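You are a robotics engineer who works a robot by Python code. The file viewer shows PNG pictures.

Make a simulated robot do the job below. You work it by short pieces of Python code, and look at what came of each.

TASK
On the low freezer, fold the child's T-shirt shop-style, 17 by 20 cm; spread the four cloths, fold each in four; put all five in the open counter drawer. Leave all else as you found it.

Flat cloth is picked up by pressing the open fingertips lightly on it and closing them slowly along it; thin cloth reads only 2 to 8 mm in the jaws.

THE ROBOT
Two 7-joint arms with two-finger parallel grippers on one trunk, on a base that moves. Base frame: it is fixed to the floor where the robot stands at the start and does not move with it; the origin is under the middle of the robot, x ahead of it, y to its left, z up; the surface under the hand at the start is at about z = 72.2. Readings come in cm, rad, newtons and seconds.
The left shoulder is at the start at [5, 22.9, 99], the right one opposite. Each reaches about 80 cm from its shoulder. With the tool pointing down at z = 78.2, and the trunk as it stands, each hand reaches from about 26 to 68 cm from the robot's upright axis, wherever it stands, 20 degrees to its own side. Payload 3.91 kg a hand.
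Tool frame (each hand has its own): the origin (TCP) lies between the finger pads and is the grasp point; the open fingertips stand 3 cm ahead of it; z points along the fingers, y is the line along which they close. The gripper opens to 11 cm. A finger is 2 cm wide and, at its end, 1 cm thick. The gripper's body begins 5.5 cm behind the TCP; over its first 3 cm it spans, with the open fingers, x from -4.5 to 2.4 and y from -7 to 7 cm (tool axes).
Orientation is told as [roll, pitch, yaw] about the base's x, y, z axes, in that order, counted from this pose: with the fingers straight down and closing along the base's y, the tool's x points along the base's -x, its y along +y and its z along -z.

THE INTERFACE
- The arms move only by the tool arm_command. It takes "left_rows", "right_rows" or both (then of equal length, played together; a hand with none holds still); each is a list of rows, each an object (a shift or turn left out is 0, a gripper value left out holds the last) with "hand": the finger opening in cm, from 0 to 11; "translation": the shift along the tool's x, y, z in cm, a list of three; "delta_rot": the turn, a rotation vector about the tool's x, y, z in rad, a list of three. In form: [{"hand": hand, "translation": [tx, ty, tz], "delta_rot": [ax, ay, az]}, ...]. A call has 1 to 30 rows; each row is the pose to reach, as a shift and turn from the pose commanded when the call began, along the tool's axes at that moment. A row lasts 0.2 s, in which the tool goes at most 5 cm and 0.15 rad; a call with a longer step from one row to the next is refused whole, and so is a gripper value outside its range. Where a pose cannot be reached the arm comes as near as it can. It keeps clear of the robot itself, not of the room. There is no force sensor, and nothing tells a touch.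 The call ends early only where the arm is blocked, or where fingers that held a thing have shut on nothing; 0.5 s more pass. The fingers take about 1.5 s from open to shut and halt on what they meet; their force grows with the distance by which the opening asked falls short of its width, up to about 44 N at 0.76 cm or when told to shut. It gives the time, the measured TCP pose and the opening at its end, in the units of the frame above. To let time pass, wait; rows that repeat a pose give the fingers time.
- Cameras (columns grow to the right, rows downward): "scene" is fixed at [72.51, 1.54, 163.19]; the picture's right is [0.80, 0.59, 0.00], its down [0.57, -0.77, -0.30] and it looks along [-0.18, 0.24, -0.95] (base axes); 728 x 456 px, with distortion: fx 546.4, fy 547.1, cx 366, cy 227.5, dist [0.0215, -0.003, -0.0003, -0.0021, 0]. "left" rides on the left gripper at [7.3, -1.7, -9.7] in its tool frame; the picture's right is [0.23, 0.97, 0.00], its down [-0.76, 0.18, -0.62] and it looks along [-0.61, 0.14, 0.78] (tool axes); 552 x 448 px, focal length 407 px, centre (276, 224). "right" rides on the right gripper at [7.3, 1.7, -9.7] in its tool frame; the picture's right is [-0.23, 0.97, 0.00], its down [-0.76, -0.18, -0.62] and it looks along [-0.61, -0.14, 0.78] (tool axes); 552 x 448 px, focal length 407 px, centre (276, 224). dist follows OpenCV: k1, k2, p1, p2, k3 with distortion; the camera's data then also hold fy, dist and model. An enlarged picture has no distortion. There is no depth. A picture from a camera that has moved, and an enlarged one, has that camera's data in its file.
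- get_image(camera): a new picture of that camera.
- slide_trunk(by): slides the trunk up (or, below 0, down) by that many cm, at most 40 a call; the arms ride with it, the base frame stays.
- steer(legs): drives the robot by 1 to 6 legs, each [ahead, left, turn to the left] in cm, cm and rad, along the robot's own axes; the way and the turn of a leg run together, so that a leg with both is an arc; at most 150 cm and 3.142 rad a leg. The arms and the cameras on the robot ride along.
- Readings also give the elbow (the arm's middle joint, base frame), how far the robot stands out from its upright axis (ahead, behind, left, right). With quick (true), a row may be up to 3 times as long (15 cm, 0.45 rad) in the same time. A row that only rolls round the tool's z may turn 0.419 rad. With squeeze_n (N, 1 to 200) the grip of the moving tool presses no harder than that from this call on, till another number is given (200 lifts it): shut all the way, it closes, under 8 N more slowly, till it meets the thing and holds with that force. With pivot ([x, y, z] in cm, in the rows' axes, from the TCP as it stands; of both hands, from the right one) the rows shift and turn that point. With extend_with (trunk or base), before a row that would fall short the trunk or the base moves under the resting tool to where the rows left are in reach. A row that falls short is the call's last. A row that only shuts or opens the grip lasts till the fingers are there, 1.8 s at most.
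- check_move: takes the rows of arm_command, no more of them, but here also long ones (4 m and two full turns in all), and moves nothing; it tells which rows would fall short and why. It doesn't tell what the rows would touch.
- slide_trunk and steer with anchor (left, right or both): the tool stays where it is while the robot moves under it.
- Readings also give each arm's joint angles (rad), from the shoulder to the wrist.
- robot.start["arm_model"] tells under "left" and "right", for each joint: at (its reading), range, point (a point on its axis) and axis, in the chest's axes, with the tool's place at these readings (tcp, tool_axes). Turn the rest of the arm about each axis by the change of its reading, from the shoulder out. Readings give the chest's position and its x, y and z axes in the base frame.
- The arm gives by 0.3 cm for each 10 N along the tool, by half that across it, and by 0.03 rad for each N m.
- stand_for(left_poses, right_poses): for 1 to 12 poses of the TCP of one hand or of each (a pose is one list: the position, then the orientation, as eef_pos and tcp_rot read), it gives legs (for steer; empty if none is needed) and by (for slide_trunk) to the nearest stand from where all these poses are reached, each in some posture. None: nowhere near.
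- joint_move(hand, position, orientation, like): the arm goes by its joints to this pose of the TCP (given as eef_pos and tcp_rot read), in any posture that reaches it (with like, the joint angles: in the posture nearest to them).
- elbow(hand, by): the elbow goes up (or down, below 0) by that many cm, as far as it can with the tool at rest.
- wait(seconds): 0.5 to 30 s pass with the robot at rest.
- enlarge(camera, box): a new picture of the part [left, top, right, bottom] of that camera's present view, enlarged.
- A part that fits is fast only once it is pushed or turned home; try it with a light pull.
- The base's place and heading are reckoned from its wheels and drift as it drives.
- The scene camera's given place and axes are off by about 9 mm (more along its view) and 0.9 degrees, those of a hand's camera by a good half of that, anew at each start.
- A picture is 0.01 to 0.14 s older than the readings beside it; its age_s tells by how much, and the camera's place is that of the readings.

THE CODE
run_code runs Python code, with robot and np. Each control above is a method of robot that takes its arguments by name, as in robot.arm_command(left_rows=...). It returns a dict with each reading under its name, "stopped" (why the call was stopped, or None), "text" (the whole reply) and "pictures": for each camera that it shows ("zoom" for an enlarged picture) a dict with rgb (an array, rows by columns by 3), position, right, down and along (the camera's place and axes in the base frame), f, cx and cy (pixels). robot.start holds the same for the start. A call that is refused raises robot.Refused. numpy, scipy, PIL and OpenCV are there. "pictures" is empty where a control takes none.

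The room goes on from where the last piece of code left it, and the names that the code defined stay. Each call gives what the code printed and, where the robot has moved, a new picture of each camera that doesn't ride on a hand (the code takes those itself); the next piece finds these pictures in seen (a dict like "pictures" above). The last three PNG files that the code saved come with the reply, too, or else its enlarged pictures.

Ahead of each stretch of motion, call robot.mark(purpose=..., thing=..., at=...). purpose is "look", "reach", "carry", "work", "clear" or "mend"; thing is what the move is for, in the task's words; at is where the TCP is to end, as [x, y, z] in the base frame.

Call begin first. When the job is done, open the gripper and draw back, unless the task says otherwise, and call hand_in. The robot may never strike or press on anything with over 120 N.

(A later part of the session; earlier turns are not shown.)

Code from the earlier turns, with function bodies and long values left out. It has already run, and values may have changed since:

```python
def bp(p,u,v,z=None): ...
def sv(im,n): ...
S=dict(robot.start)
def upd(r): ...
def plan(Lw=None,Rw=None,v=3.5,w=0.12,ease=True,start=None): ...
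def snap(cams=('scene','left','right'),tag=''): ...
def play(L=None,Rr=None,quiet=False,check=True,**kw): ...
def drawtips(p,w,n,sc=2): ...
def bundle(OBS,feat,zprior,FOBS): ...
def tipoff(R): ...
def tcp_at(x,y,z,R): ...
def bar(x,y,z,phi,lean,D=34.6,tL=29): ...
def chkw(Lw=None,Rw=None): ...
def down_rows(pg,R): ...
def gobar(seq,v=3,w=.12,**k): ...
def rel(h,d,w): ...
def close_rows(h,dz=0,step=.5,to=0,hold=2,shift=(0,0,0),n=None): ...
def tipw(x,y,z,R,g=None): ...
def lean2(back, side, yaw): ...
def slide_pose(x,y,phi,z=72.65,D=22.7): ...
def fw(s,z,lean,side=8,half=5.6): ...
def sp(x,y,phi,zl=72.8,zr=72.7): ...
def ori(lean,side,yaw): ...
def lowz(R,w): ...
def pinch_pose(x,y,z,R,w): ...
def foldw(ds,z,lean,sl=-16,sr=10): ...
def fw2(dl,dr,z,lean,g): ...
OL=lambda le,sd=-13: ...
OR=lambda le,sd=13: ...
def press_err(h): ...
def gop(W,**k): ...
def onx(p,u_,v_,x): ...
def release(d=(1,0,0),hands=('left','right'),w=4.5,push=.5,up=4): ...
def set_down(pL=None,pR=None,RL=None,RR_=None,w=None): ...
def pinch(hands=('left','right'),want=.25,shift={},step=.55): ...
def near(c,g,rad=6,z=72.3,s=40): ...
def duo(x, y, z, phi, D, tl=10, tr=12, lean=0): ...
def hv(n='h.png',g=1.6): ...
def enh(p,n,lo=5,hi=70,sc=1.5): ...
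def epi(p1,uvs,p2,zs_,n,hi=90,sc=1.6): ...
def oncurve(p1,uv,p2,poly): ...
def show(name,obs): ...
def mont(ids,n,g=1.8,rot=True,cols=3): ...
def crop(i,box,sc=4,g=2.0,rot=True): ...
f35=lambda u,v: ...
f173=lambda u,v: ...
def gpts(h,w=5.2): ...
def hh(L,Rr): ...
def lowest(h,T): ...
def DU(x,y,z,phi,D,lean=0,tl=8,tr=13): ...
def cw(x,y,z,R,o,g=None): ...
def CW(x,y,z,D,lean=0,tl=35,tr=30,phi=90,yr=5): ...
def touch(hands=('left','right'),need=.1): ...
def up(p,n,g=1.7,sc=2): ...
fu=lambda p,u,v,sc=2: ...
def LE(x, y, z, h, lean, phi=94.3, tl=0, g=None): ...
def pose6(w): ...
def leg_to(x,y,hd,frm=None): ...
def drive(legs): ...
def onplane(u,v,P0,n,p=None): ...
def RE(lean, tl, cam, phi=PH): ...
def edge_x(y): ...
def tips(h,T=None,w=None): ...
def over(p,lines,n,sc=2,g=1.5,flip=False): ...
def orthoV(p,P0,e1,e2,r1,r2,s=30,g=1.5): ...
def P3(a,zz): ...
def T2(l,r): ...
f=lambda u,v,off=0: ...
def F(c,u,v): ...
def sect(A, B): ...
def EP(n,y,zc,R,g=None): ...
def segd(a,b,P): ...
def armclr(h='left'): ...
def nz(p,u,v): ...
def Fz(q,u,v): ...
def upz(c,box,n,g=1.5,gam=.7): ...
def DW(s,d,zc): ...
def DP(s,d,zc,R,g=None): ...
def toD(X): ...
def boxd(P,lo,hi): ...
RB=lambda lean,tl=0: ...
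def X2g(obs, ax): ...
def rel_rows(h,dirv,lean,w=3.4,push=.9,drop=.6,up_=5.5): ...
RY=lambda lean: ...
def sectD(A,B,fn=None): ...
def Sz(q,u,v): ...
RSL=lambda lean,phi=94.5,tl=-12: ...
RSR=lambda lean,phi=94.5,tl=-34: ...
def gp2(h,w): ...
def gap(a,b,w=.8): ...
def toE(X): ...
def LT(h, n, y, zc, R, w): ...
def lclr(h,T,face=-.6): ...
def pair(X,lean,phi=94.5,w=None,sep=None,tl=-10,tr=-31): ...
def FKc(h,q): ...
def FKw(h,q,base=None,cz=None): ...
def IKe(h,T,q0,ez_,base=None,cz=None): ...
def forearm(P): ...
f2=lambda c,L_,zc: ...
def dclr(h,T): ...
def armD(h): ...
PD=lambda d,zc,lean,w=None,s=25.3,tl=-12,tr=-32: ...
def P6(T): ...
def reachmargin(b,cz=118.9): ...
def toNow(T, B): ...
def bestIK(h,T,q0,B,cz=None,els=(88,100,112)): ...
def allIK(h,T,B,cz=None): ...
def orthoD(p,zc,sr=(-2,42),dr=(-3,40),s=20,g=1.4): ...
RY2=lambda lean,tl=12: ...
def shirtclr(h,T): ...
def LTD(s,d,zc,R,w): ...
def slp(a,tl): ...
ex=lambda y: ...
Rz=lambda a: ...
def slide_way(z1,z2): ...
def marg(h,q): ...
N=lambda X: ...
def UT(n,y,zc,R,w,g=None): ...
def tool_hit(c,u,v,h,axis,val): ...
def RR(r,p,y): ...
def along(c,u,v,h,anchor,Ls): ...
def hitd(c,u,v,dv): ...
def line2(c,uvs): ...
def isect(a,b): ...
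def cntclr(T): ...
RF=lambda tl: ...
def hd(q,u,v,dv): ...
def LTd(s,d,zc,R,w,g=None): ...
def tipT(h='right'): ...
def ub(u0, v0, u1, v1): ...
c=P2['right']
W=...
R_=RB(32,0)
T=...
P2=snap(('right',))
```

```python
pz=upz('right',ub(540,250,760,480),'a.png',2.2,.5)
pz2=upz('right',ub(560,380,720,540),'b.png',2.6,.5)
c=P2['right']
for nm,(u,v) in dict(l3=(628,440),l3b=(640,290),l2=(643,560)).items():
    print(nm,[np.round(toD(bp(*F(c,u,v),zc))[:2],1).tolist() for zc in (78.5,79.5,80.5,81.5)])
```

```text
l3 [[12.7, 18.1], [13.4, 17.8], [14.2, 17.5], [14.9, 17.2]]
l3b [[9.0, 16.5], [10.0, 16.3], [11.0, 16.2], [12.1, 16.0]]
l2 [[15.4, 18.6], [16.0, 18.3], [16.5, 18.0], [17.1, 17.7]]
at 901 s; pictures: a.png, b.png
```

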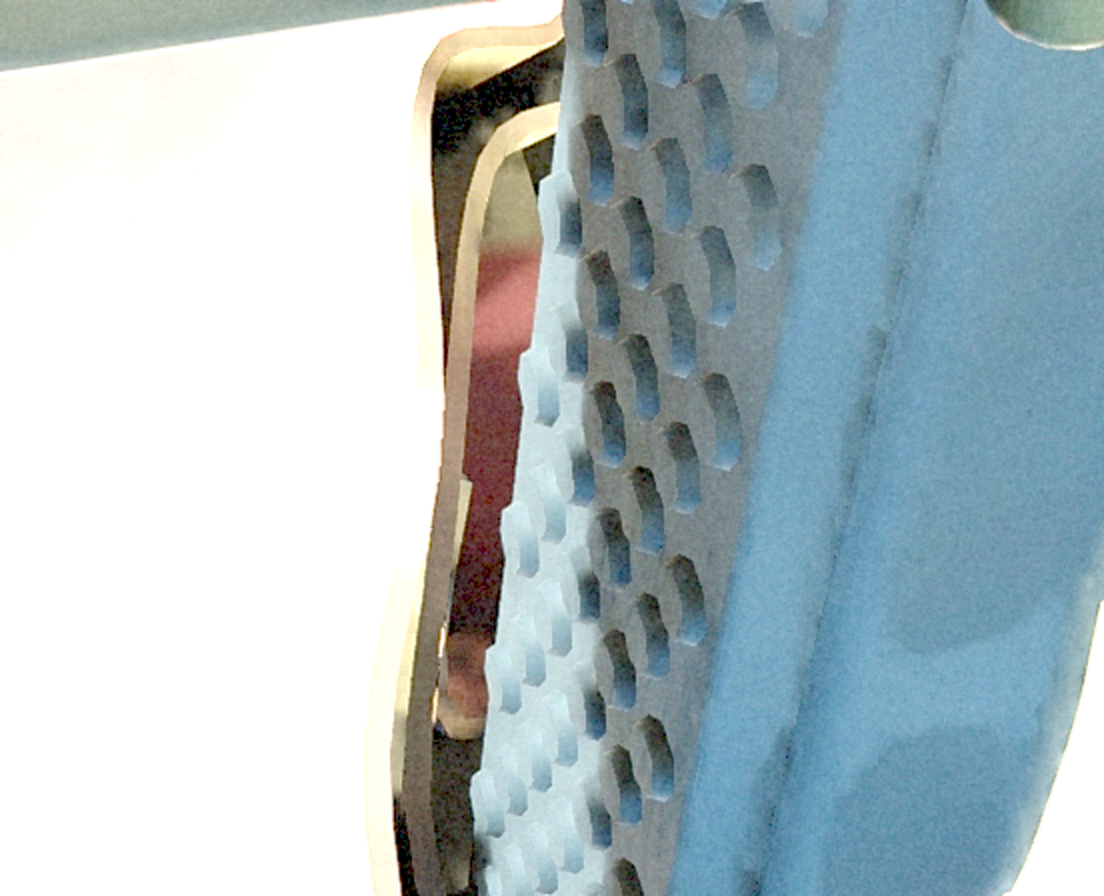

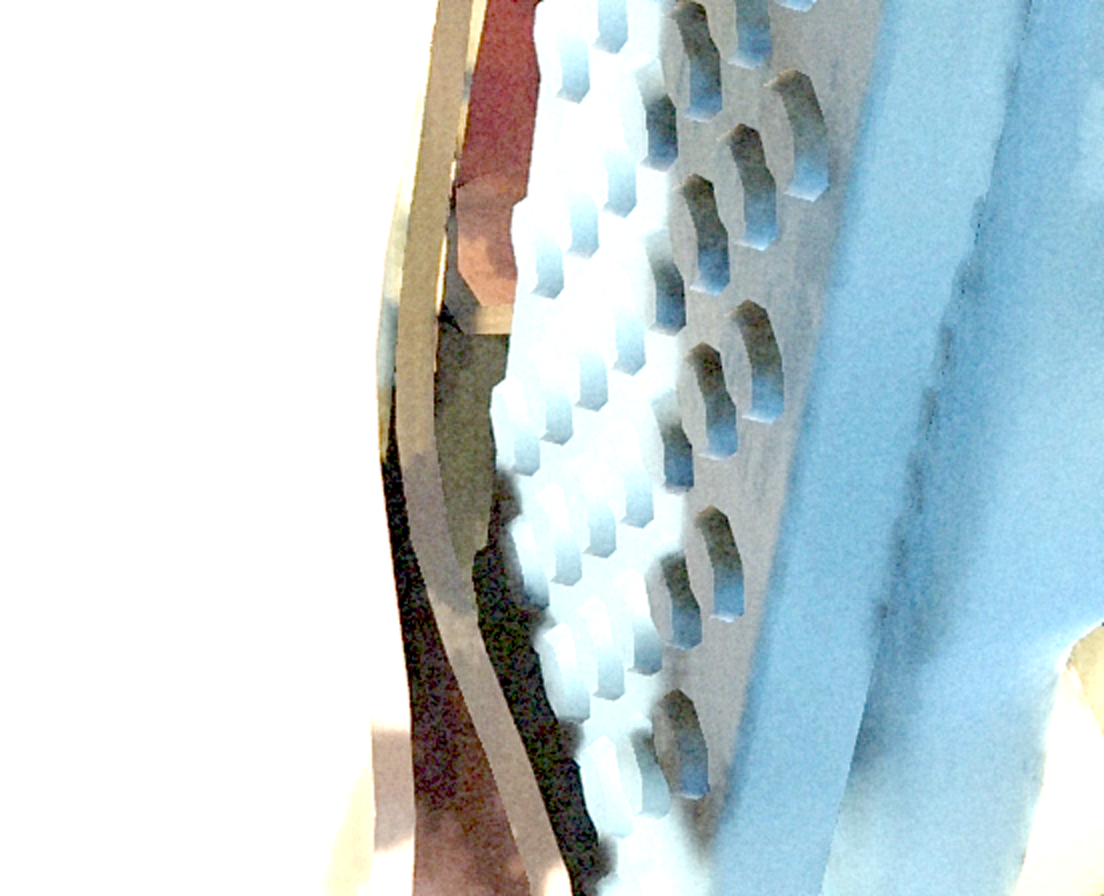

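```python
R_=RB(32,0)
T=[LTd(15.8,18.45,79.7,R_,w,w) for w in (2.2,1.4,.6)]+[LTd(15.8,18.45,79.7,R_,.25,0)]*3
robot.mark(purpose='mend',thing='striped cloth',at=[float(x) for x in LTd(15.2,20.6,84.5,R_,.25)[0]])
play(None,T)
print(S['right_gripper_width'])
if S['right_gripper_width']>.12:
    W=[LTd(15.7,18.9,81.8,R_,.25),LTd(15.2,20.6,84.5,RB(36,0),.25)]
    L,T=plan(None,W,1.5,.08); print(dclr('right',T).min(0),shirtclr('right',T).min())
    play(None,T); print(armD('right'))
P2=snap(('right',)); up(P2['right'],'a.png',1.7,2)
pz=upz('right',ub(460,380,960,820),'b.png',1.3,.7); print(tipT())
sv(orthoD(P2['right'],78.6,(-2,24),(10,36),36),'c.png')
```

```text
left pos [-45.67  46.09 109.85] rpy [ 12.3 -11.5 -87.1] w 0.41 err [0.09 0.01 0.  ] aerr 0.001 elb [-68.89, 26.39, 126.9]
  right pos [-26.84  58.    82.27] rpy [32.2  0.1  6.2] w 0.25 err [0.03 0.02 0.  ] aerr 0.005 elb [1.72, 42.6, 109.5]
  t 902.2 chest [-21.12, 6.05, 119.07] base [-21.36, 6.04, 1.658]
0.25
[ 4.2 10.5 11.9  6.3  1.5] 0.7
  left pos [-45.67  46.09 109.85] rpy [ 12.3 -11.5 -87.1] w 0.41 err [0.09 0.01 0.  ] aerr 0.001 elb [-68.89, 26.39, 126.9]
  right pos [-26.49  60.06  87.03] rpy [35.8 -0.   5.8] w 0.25 err [-0.01  0.05  0.07] aerr 0.005 elb [2.58, 43.2, 111.89]
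  t 903.7 chest [-21.12, 6.06, 119.07] base [-21.36, 6.04, 1.658]
[12.7 16.4 25.1 20.8]
[15.2  20.65 84.56]
at 904 s; pictures: scene, a.png, b.png, c.png
```

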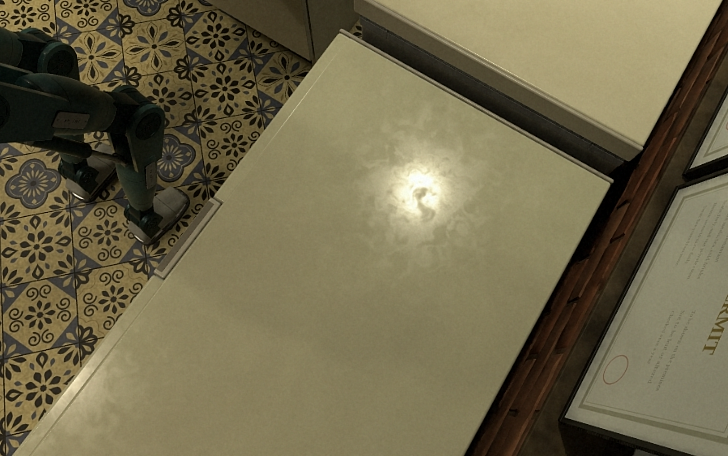

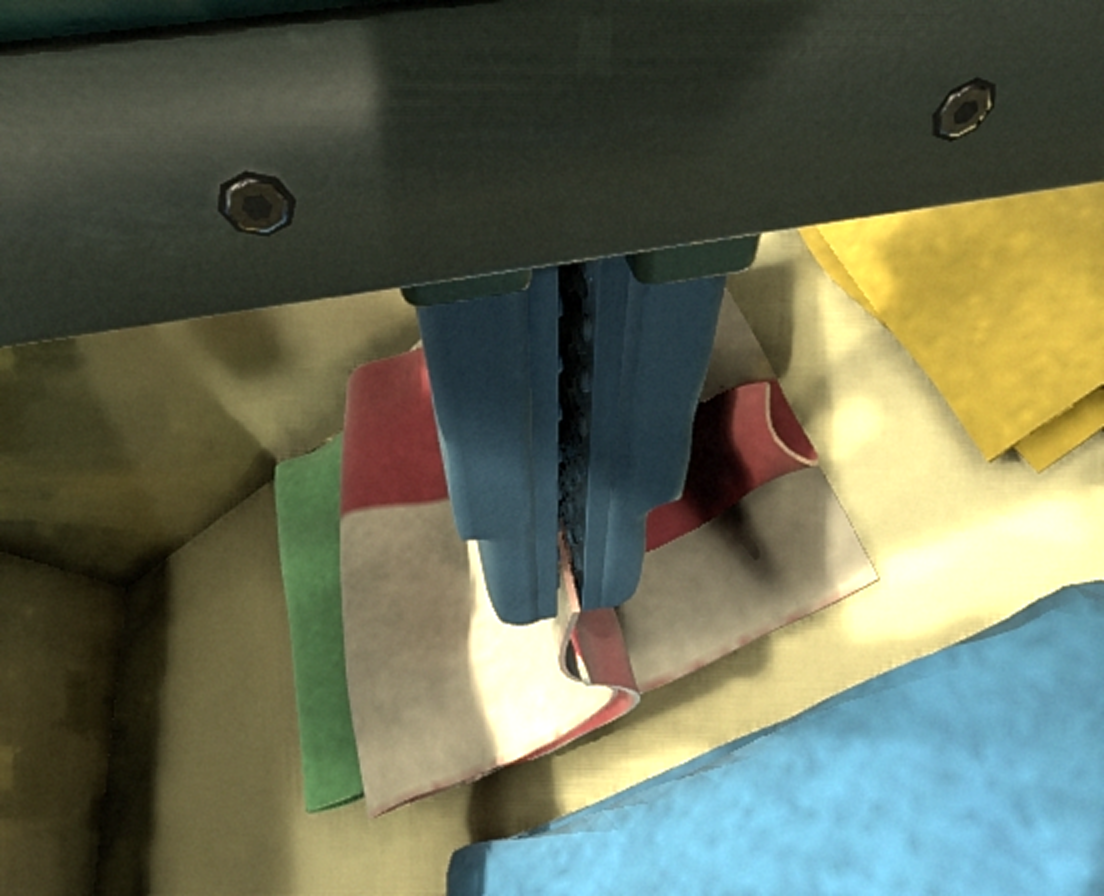

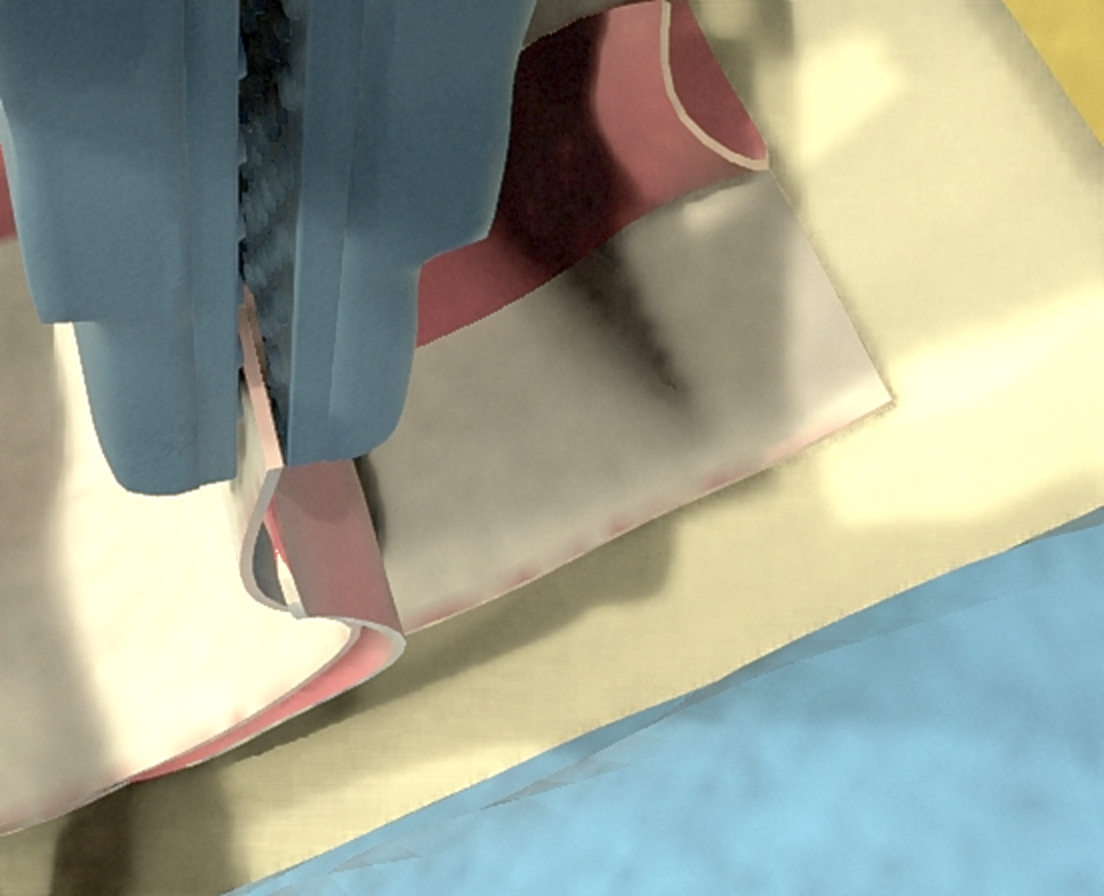

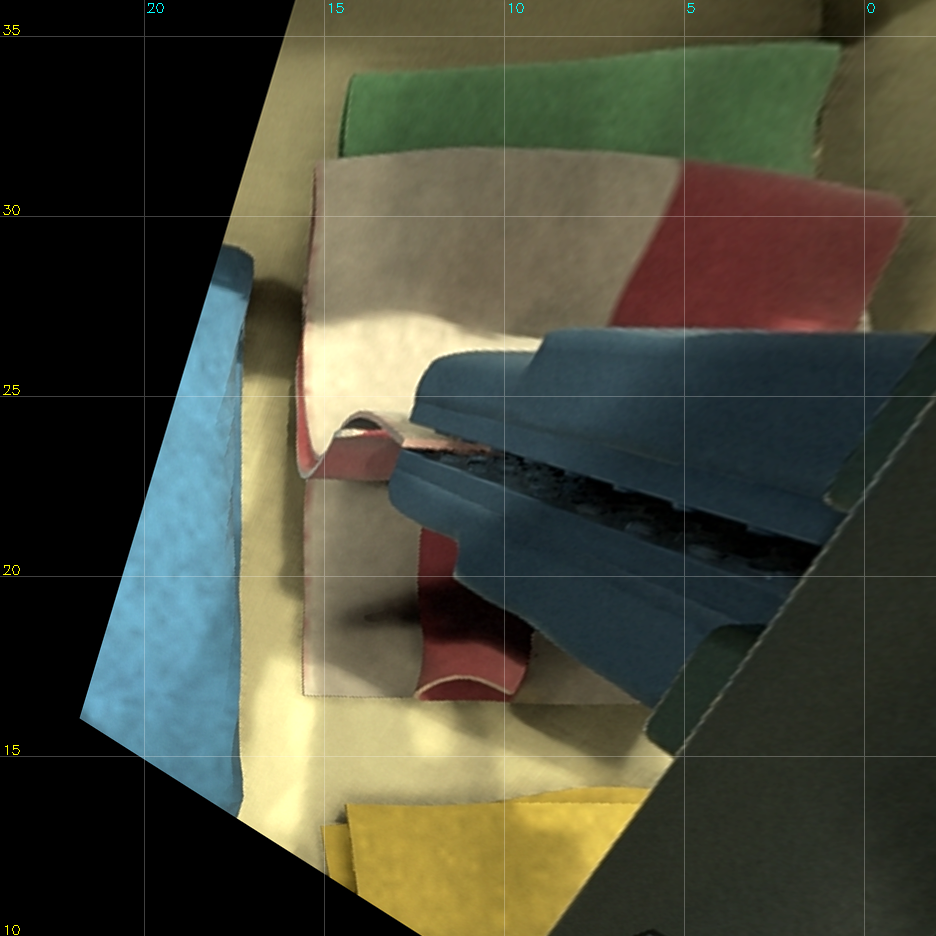

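```python
c=P2['right']
print('crease',f2(c,[(816,464)],78.45),'corner',[f2(c,[(768,383)],z_) for z_ in(78.6,79,79.5)],'L4',f2(c,[(878,578)],78.25))
W=[LTd(12.4,19.9,84.0,RB(33,0),.25),LTd(10.5,18.9,82.2,RB(30,0),.25),LTd(10.1,18.4,80.4,RB(30,0),.25)]
L,T=plan(None,W,1.6,.08); print(dclr('right',T).min(0),shirtclr('right',T).min())
robot.mark(purpose='mend',thing='striped cloth',at=[float(x) for x in T[-1][0]])
play(None,T); print(armD('right'))
P2=snap(('right',)); up(P2['right'],'a.png',1.7,2)
pz=upz('right',ub(460,440,900,820),'b.png',1.3,.7); print(tipT())
sv(orthoD(P2['right'],78.6,(-2,24),(10,36),36),'c.png')
```

```text
crease [[12.53, 16.48]] corner [[[9.91, 16.53]], [[10.2, 16.49]], [[10.56, 16.44]]] L4 [[15.57, 16.53]]
[ 4.9  5.4 13.5  6.3  1.8] 3.2
  left pos [-45.67  46.09 109.86] rpy [ 12.4 -11.5 -87.1] w 0.41 err [0.09 0.01 0.01] aerr 0.001 elb [-68.93, 26.3, 126.9]
  right pos [-21.17  58.73  83.06] rpy [30.1  0.2  5.9] w 0.25 err [0.03 0.11 0.04] aerr 0.005 elb [6.79, 42.5, 110.98]
  t 905.2 chest [-21.14, 6.05, 119.02] base [-21.36, 6.04, 1.658]
[10.2 12.4 28.7 20.4]
[10.06 18.51 80.44]
at 906 s; pictures: scene, a.png, b.png, c.png
```

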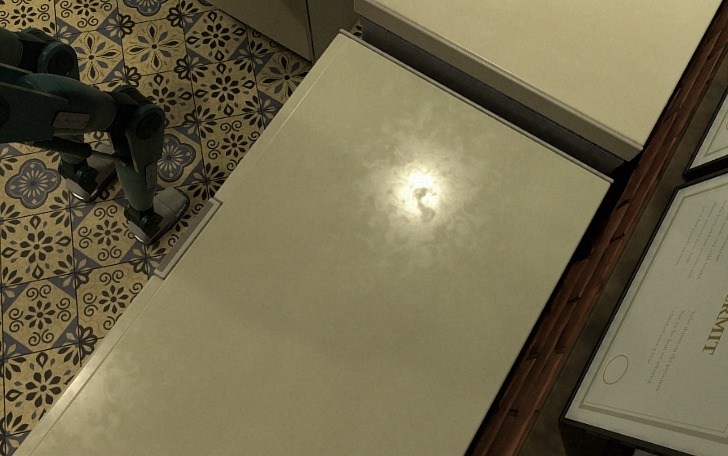

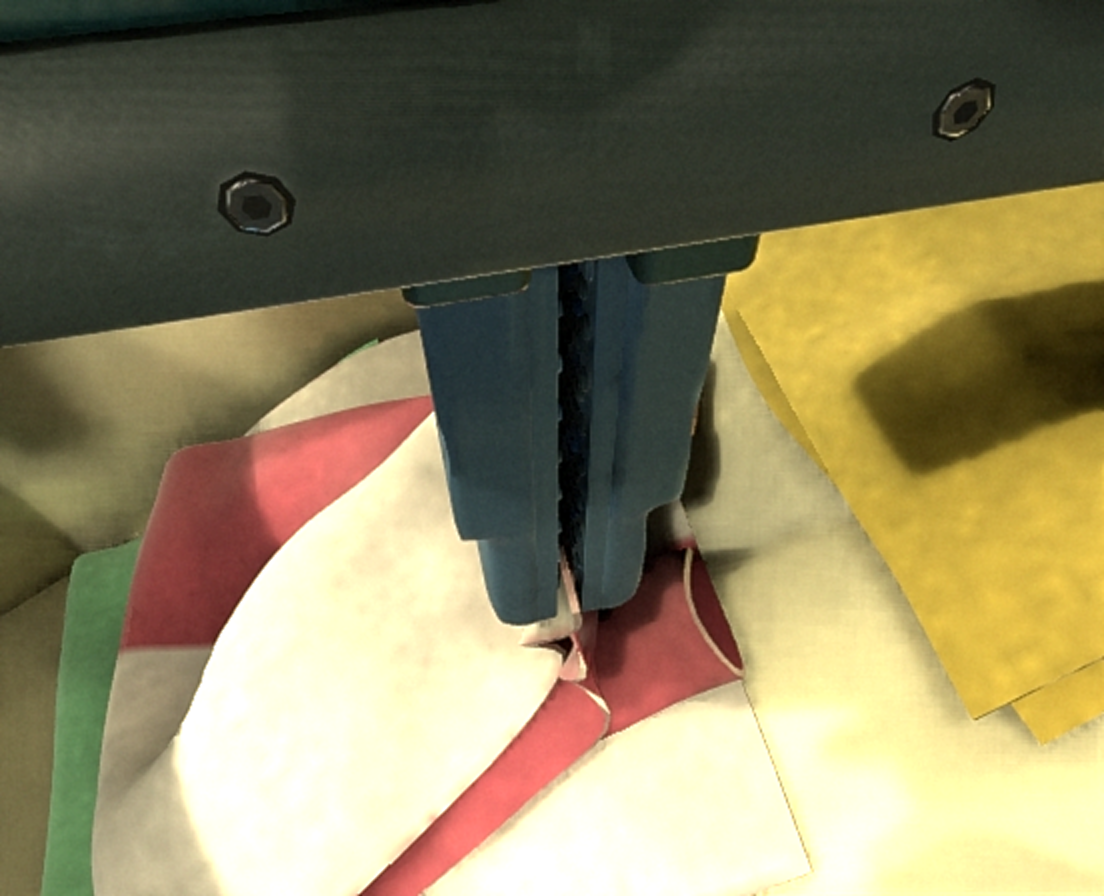

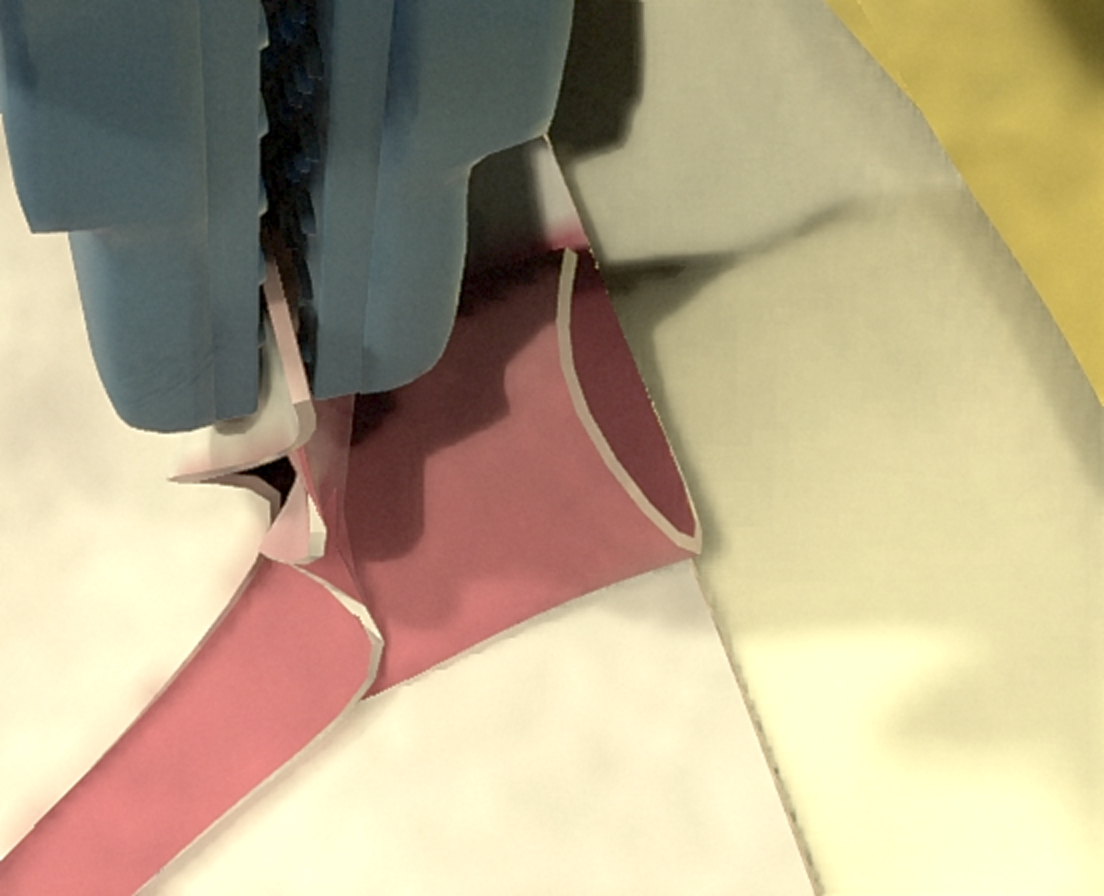

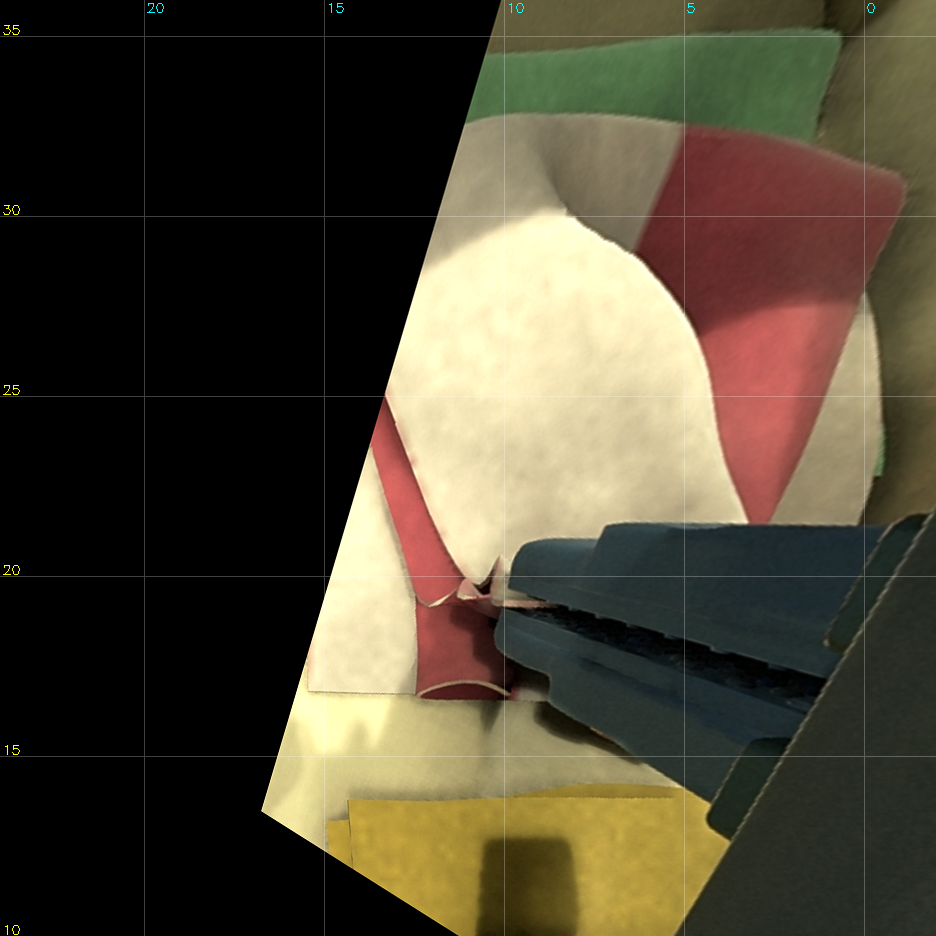

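```python
R_=RB(30,0)
T=[LTd(10.1,18.2,80.0,R_,.25),LTd(10.15,18.1,79.75,R_,.25)]+[LTd(s_,18.1,79.75,R_,.25) for s_ in(10.5,11.0,11.5,12.0,12.2)]
robot.mark(purpose='mend',thing='striped cloth',at=[float(x) for x in T[-1][0]])
play(None,T); print(press_err('right'))
P2=snap(('right',)); up(P2['right'],'a.png',1.7,2)
pz=upz('right',ub(460,440,900,820),'b.png',1.3,.7); print(tipT())
sv(orthoD(P2['right'],78.6,(-2,24),(10,36),36),'c.png')
```

```text
left pos [-45.68  46.09 109.85] rpy [ 12.4 -11.5 -87.1] w 0.41 err [0.08 0.01 0.  ] aerr 0.001 elb [-68.9, 26.4, 126.9]
  right pos [-23.19  58.18  82.44] rpy [30.1  0.1  5.8] w 0.25 err [0.07 0.08 0.07] aerr 0.004 elb [4.9, 42.61, 110.31]
  t 907.3 chest [-21.15, 6.05, 119.01] base [-21.36, 6.04, 1.658]
0.07272505883589986
[12.12 18.18 79.82]
at 907 s; pictures: scene, a.png, b.png, c.png
```

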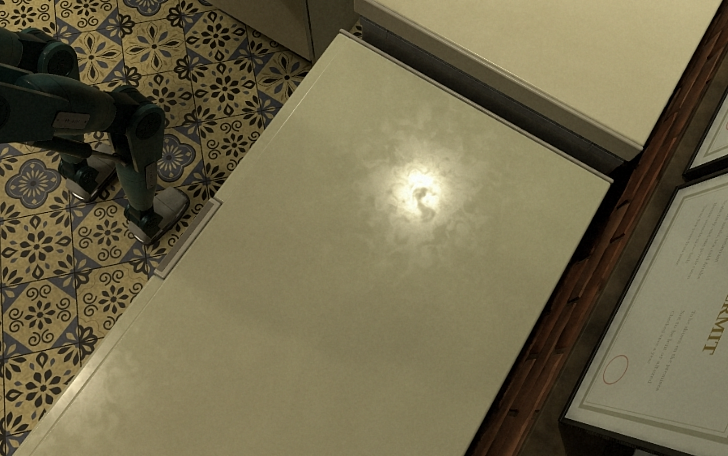

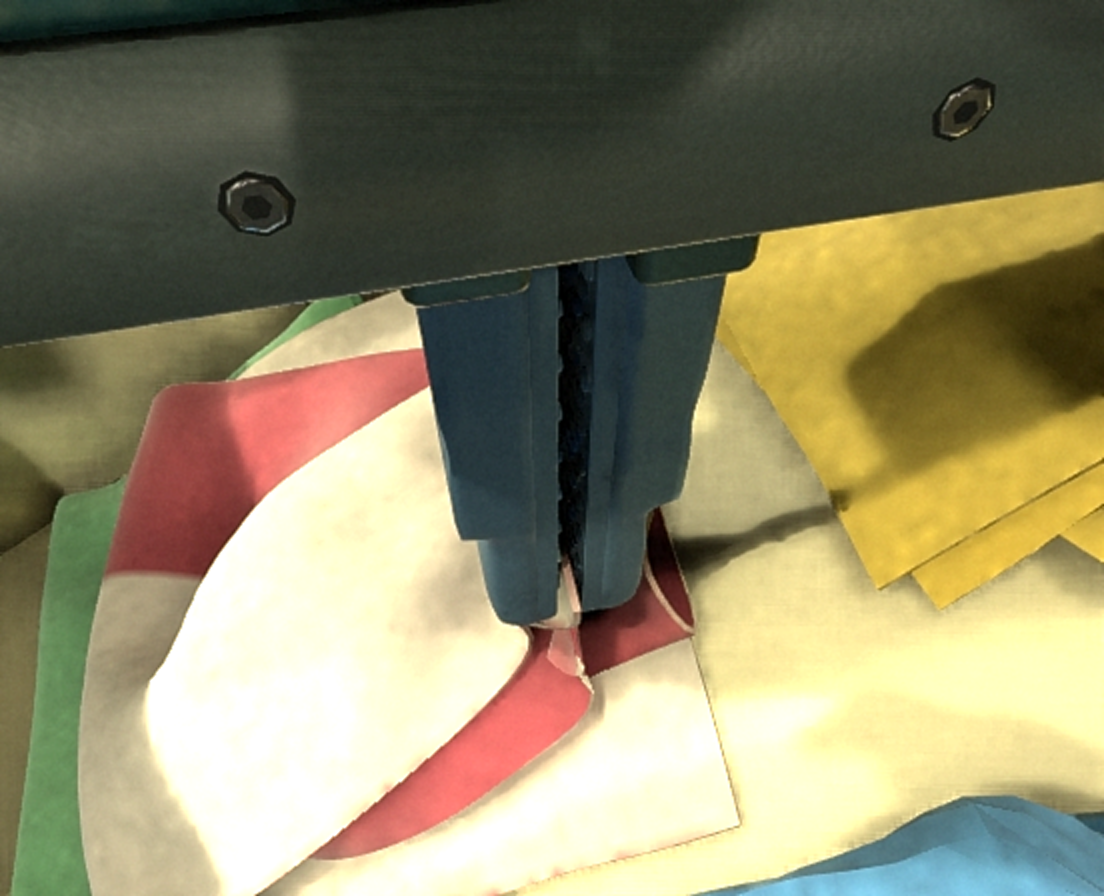

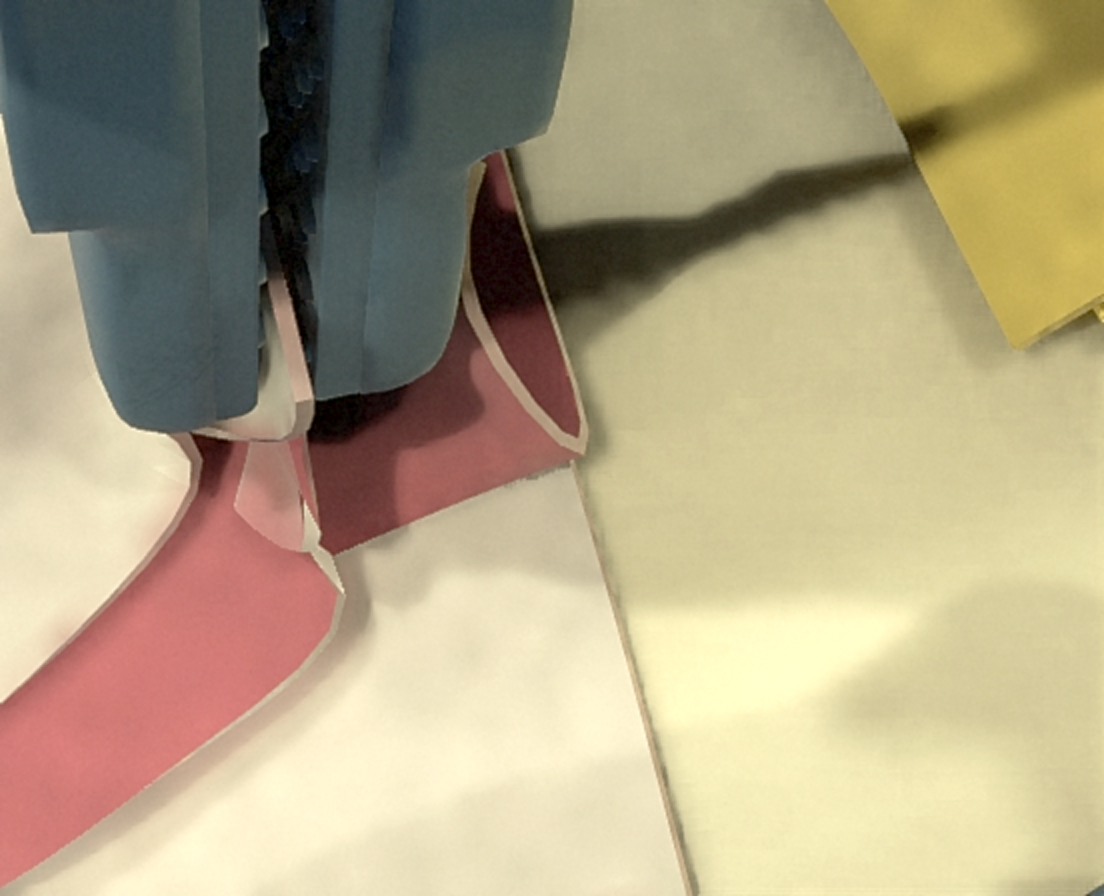

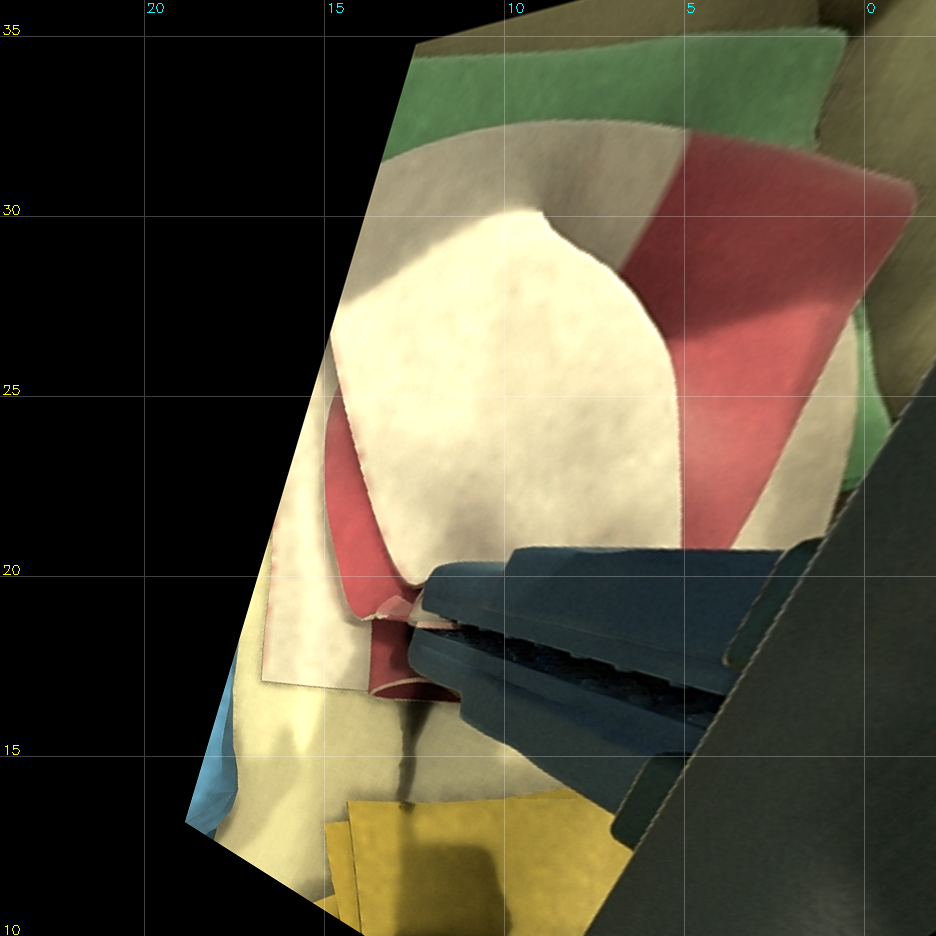

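```python
R_=RB(30,0)
T=[LTd(s_,18.1,79.75,R_,.25) for s_ in(11.9,11.4,10.9,10.4,10.1)]+[LTd(10.2,18.1,80.3,R_,.25),LTd(10.7,18.0,80.6,R_,.25),LTd(10.8,17.9,80.3,R_,.25)]
robot.mark(purpose='mend',thing='striped cloth',at=[float(x) for x in T[-1][0]])
play(None,T); print(press_err('right'))
P2=snap(('right',)); up(P2['right'],'a.png',1.7,2)
pz=upz('right',ub(460,440,900,820),'b.png',1.3,.7); print(tipT())
sv(orthoD(P2['right'],78.4,(-2,24),(10,36),36),'c.png')
```

```text
left pos [-45.66  46.09 109.85] rpy [ 12.3 -11.5 -87.1] w 0.41 err [0.1  0.01 0.  ] aerr 0.001 elb [-68.9, 26.4, 126.9]
  right pos [-21.78  58.11  82.98] rpy [30.1  0.2  5.9] w 0.25 err [0.07 0.06 0.06] aerr 0.005 elb [6.4, 42.5, 110.69]
  t 909.2 chest [-21.14, 6.06, 119.01] base [-21.36, 6.04, 1.658]
0.06272505883590895
[10.74 17.96 80.36]
at 909 s; pictures: scene, a.png, b.png, c.png
```

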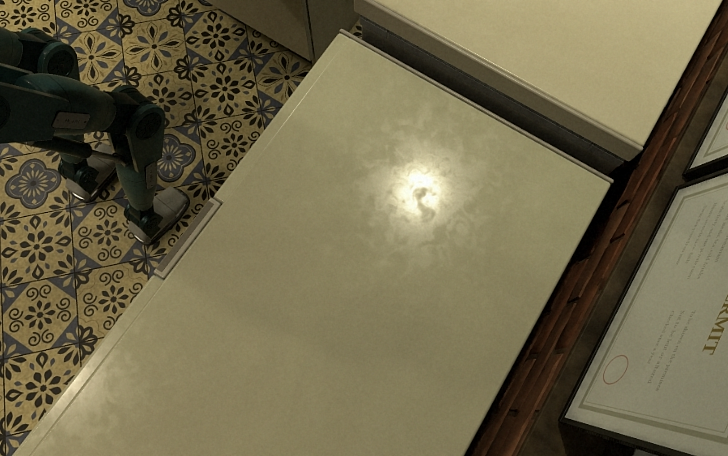

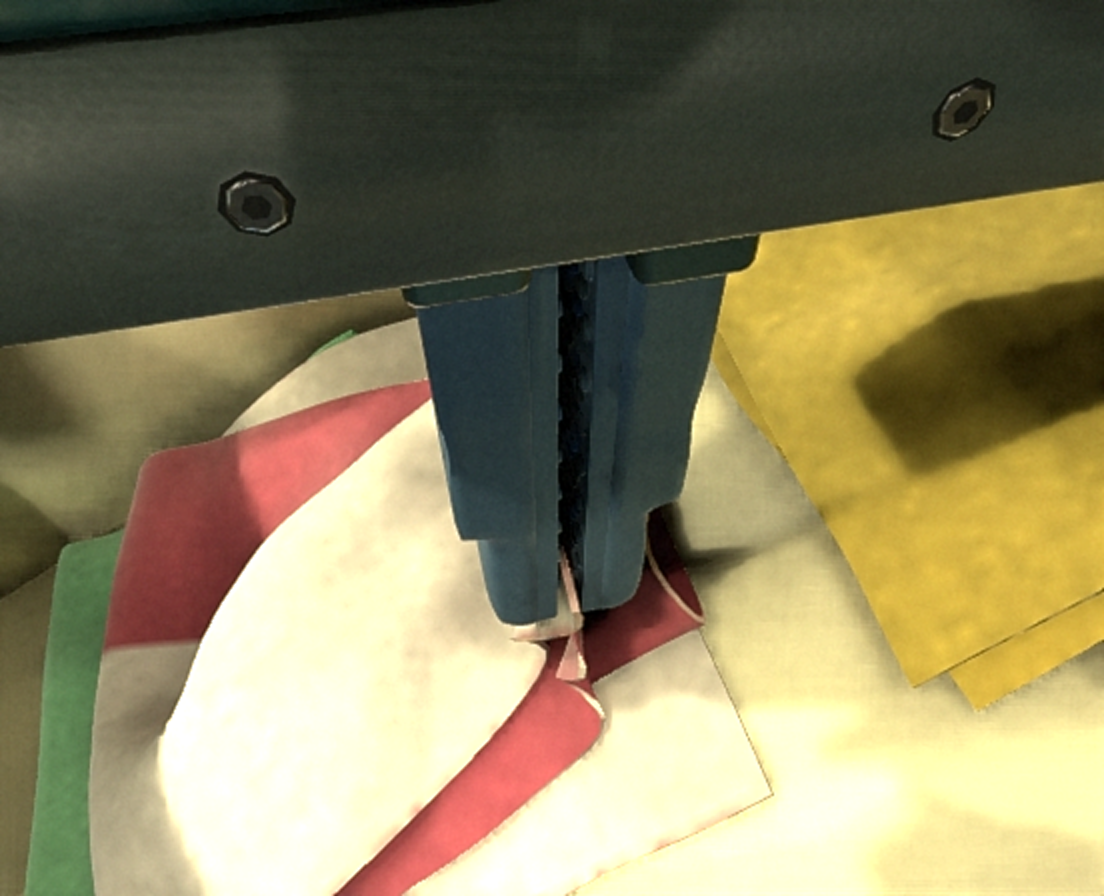

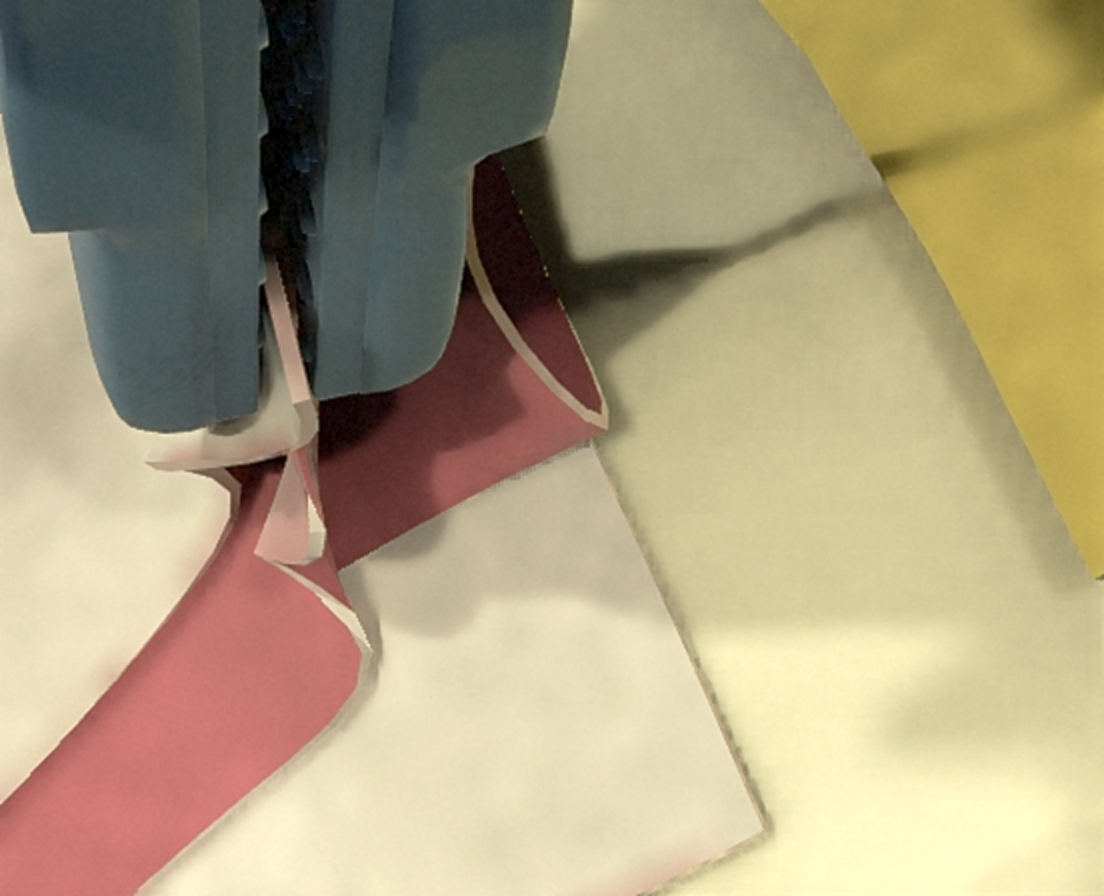

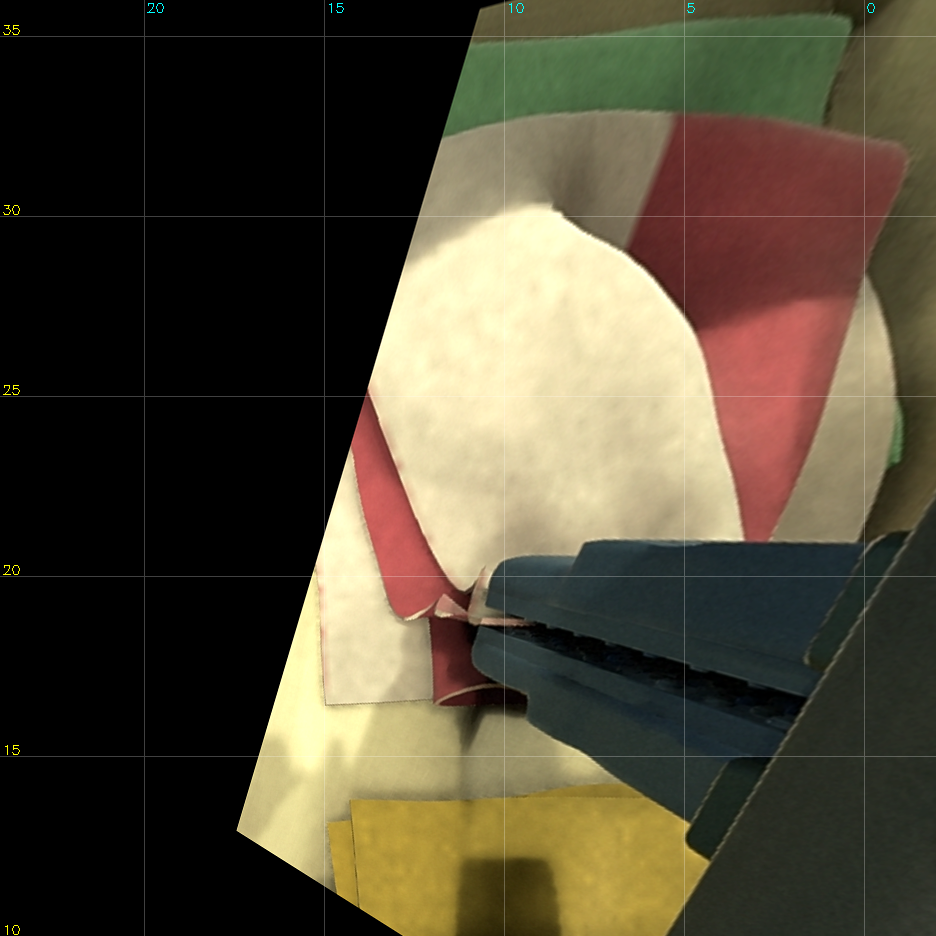

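```python
R_=RB(30,0)
T=[LTd(10.3,17.9,80.4,R_,.25),LTd(9.9,17.85,80.3,R_,.25),LTd(9.9,17.8,80.25,R_,1.3,1.3),LTd(9.9,17.3,80.3,R_,2.4,2.4),LTd(10.0,16.5,80.4,R_,3.5,3.5),LTd(10.1,15.7,80.3,R_,4.2,4.2),LTd(10.2,15.4,80.0,R_,4.2,4.2)]
print(dclr('right',T).min(0))
robot.mark(purpose='mend',thing='striped cloth',at=[float(x) for x in T[-1][0]])
play(None,T); print(press_err('right'),armD('right'))
P2=snap(('right',)); up(P2['right'],'a.png',1.7,2)
pz=upz('right',ub(460,420,900,800),'b.png',1.3,.7); print(tipT())
sv(orthoD(P2['right'],78.4,(-2,24),(10,36),36),'c.png')
```

```text
[ 3.6  5.2 17.4  7.5  1.5]
  left pos [-45.67  46.09 109.84] rpy [ 12.4 -11.5 -87.1] w 0.41 err [ 0.09  0.01 -0.01] aerr 0.001 elb [-68.9, 26.4, 126.9]
  right pos [-21.1   57.41  83.62] rpy [30.2  0.1  6. ] w 4.21 err [0.07 0.09 0.02] aerr 0.004 elb [7.41, 42.41, 111.01]
  t 911.0 chest [-21.14, 6.06, 119.01] base [-21.36, 6.04, 1.658]
0.015225058835909522 [ 9.8 12.8 28.8 21.8]
[10.13 15.49 80.01]
at 911 s; pictures: scene, a.png, b.png, c.png
```

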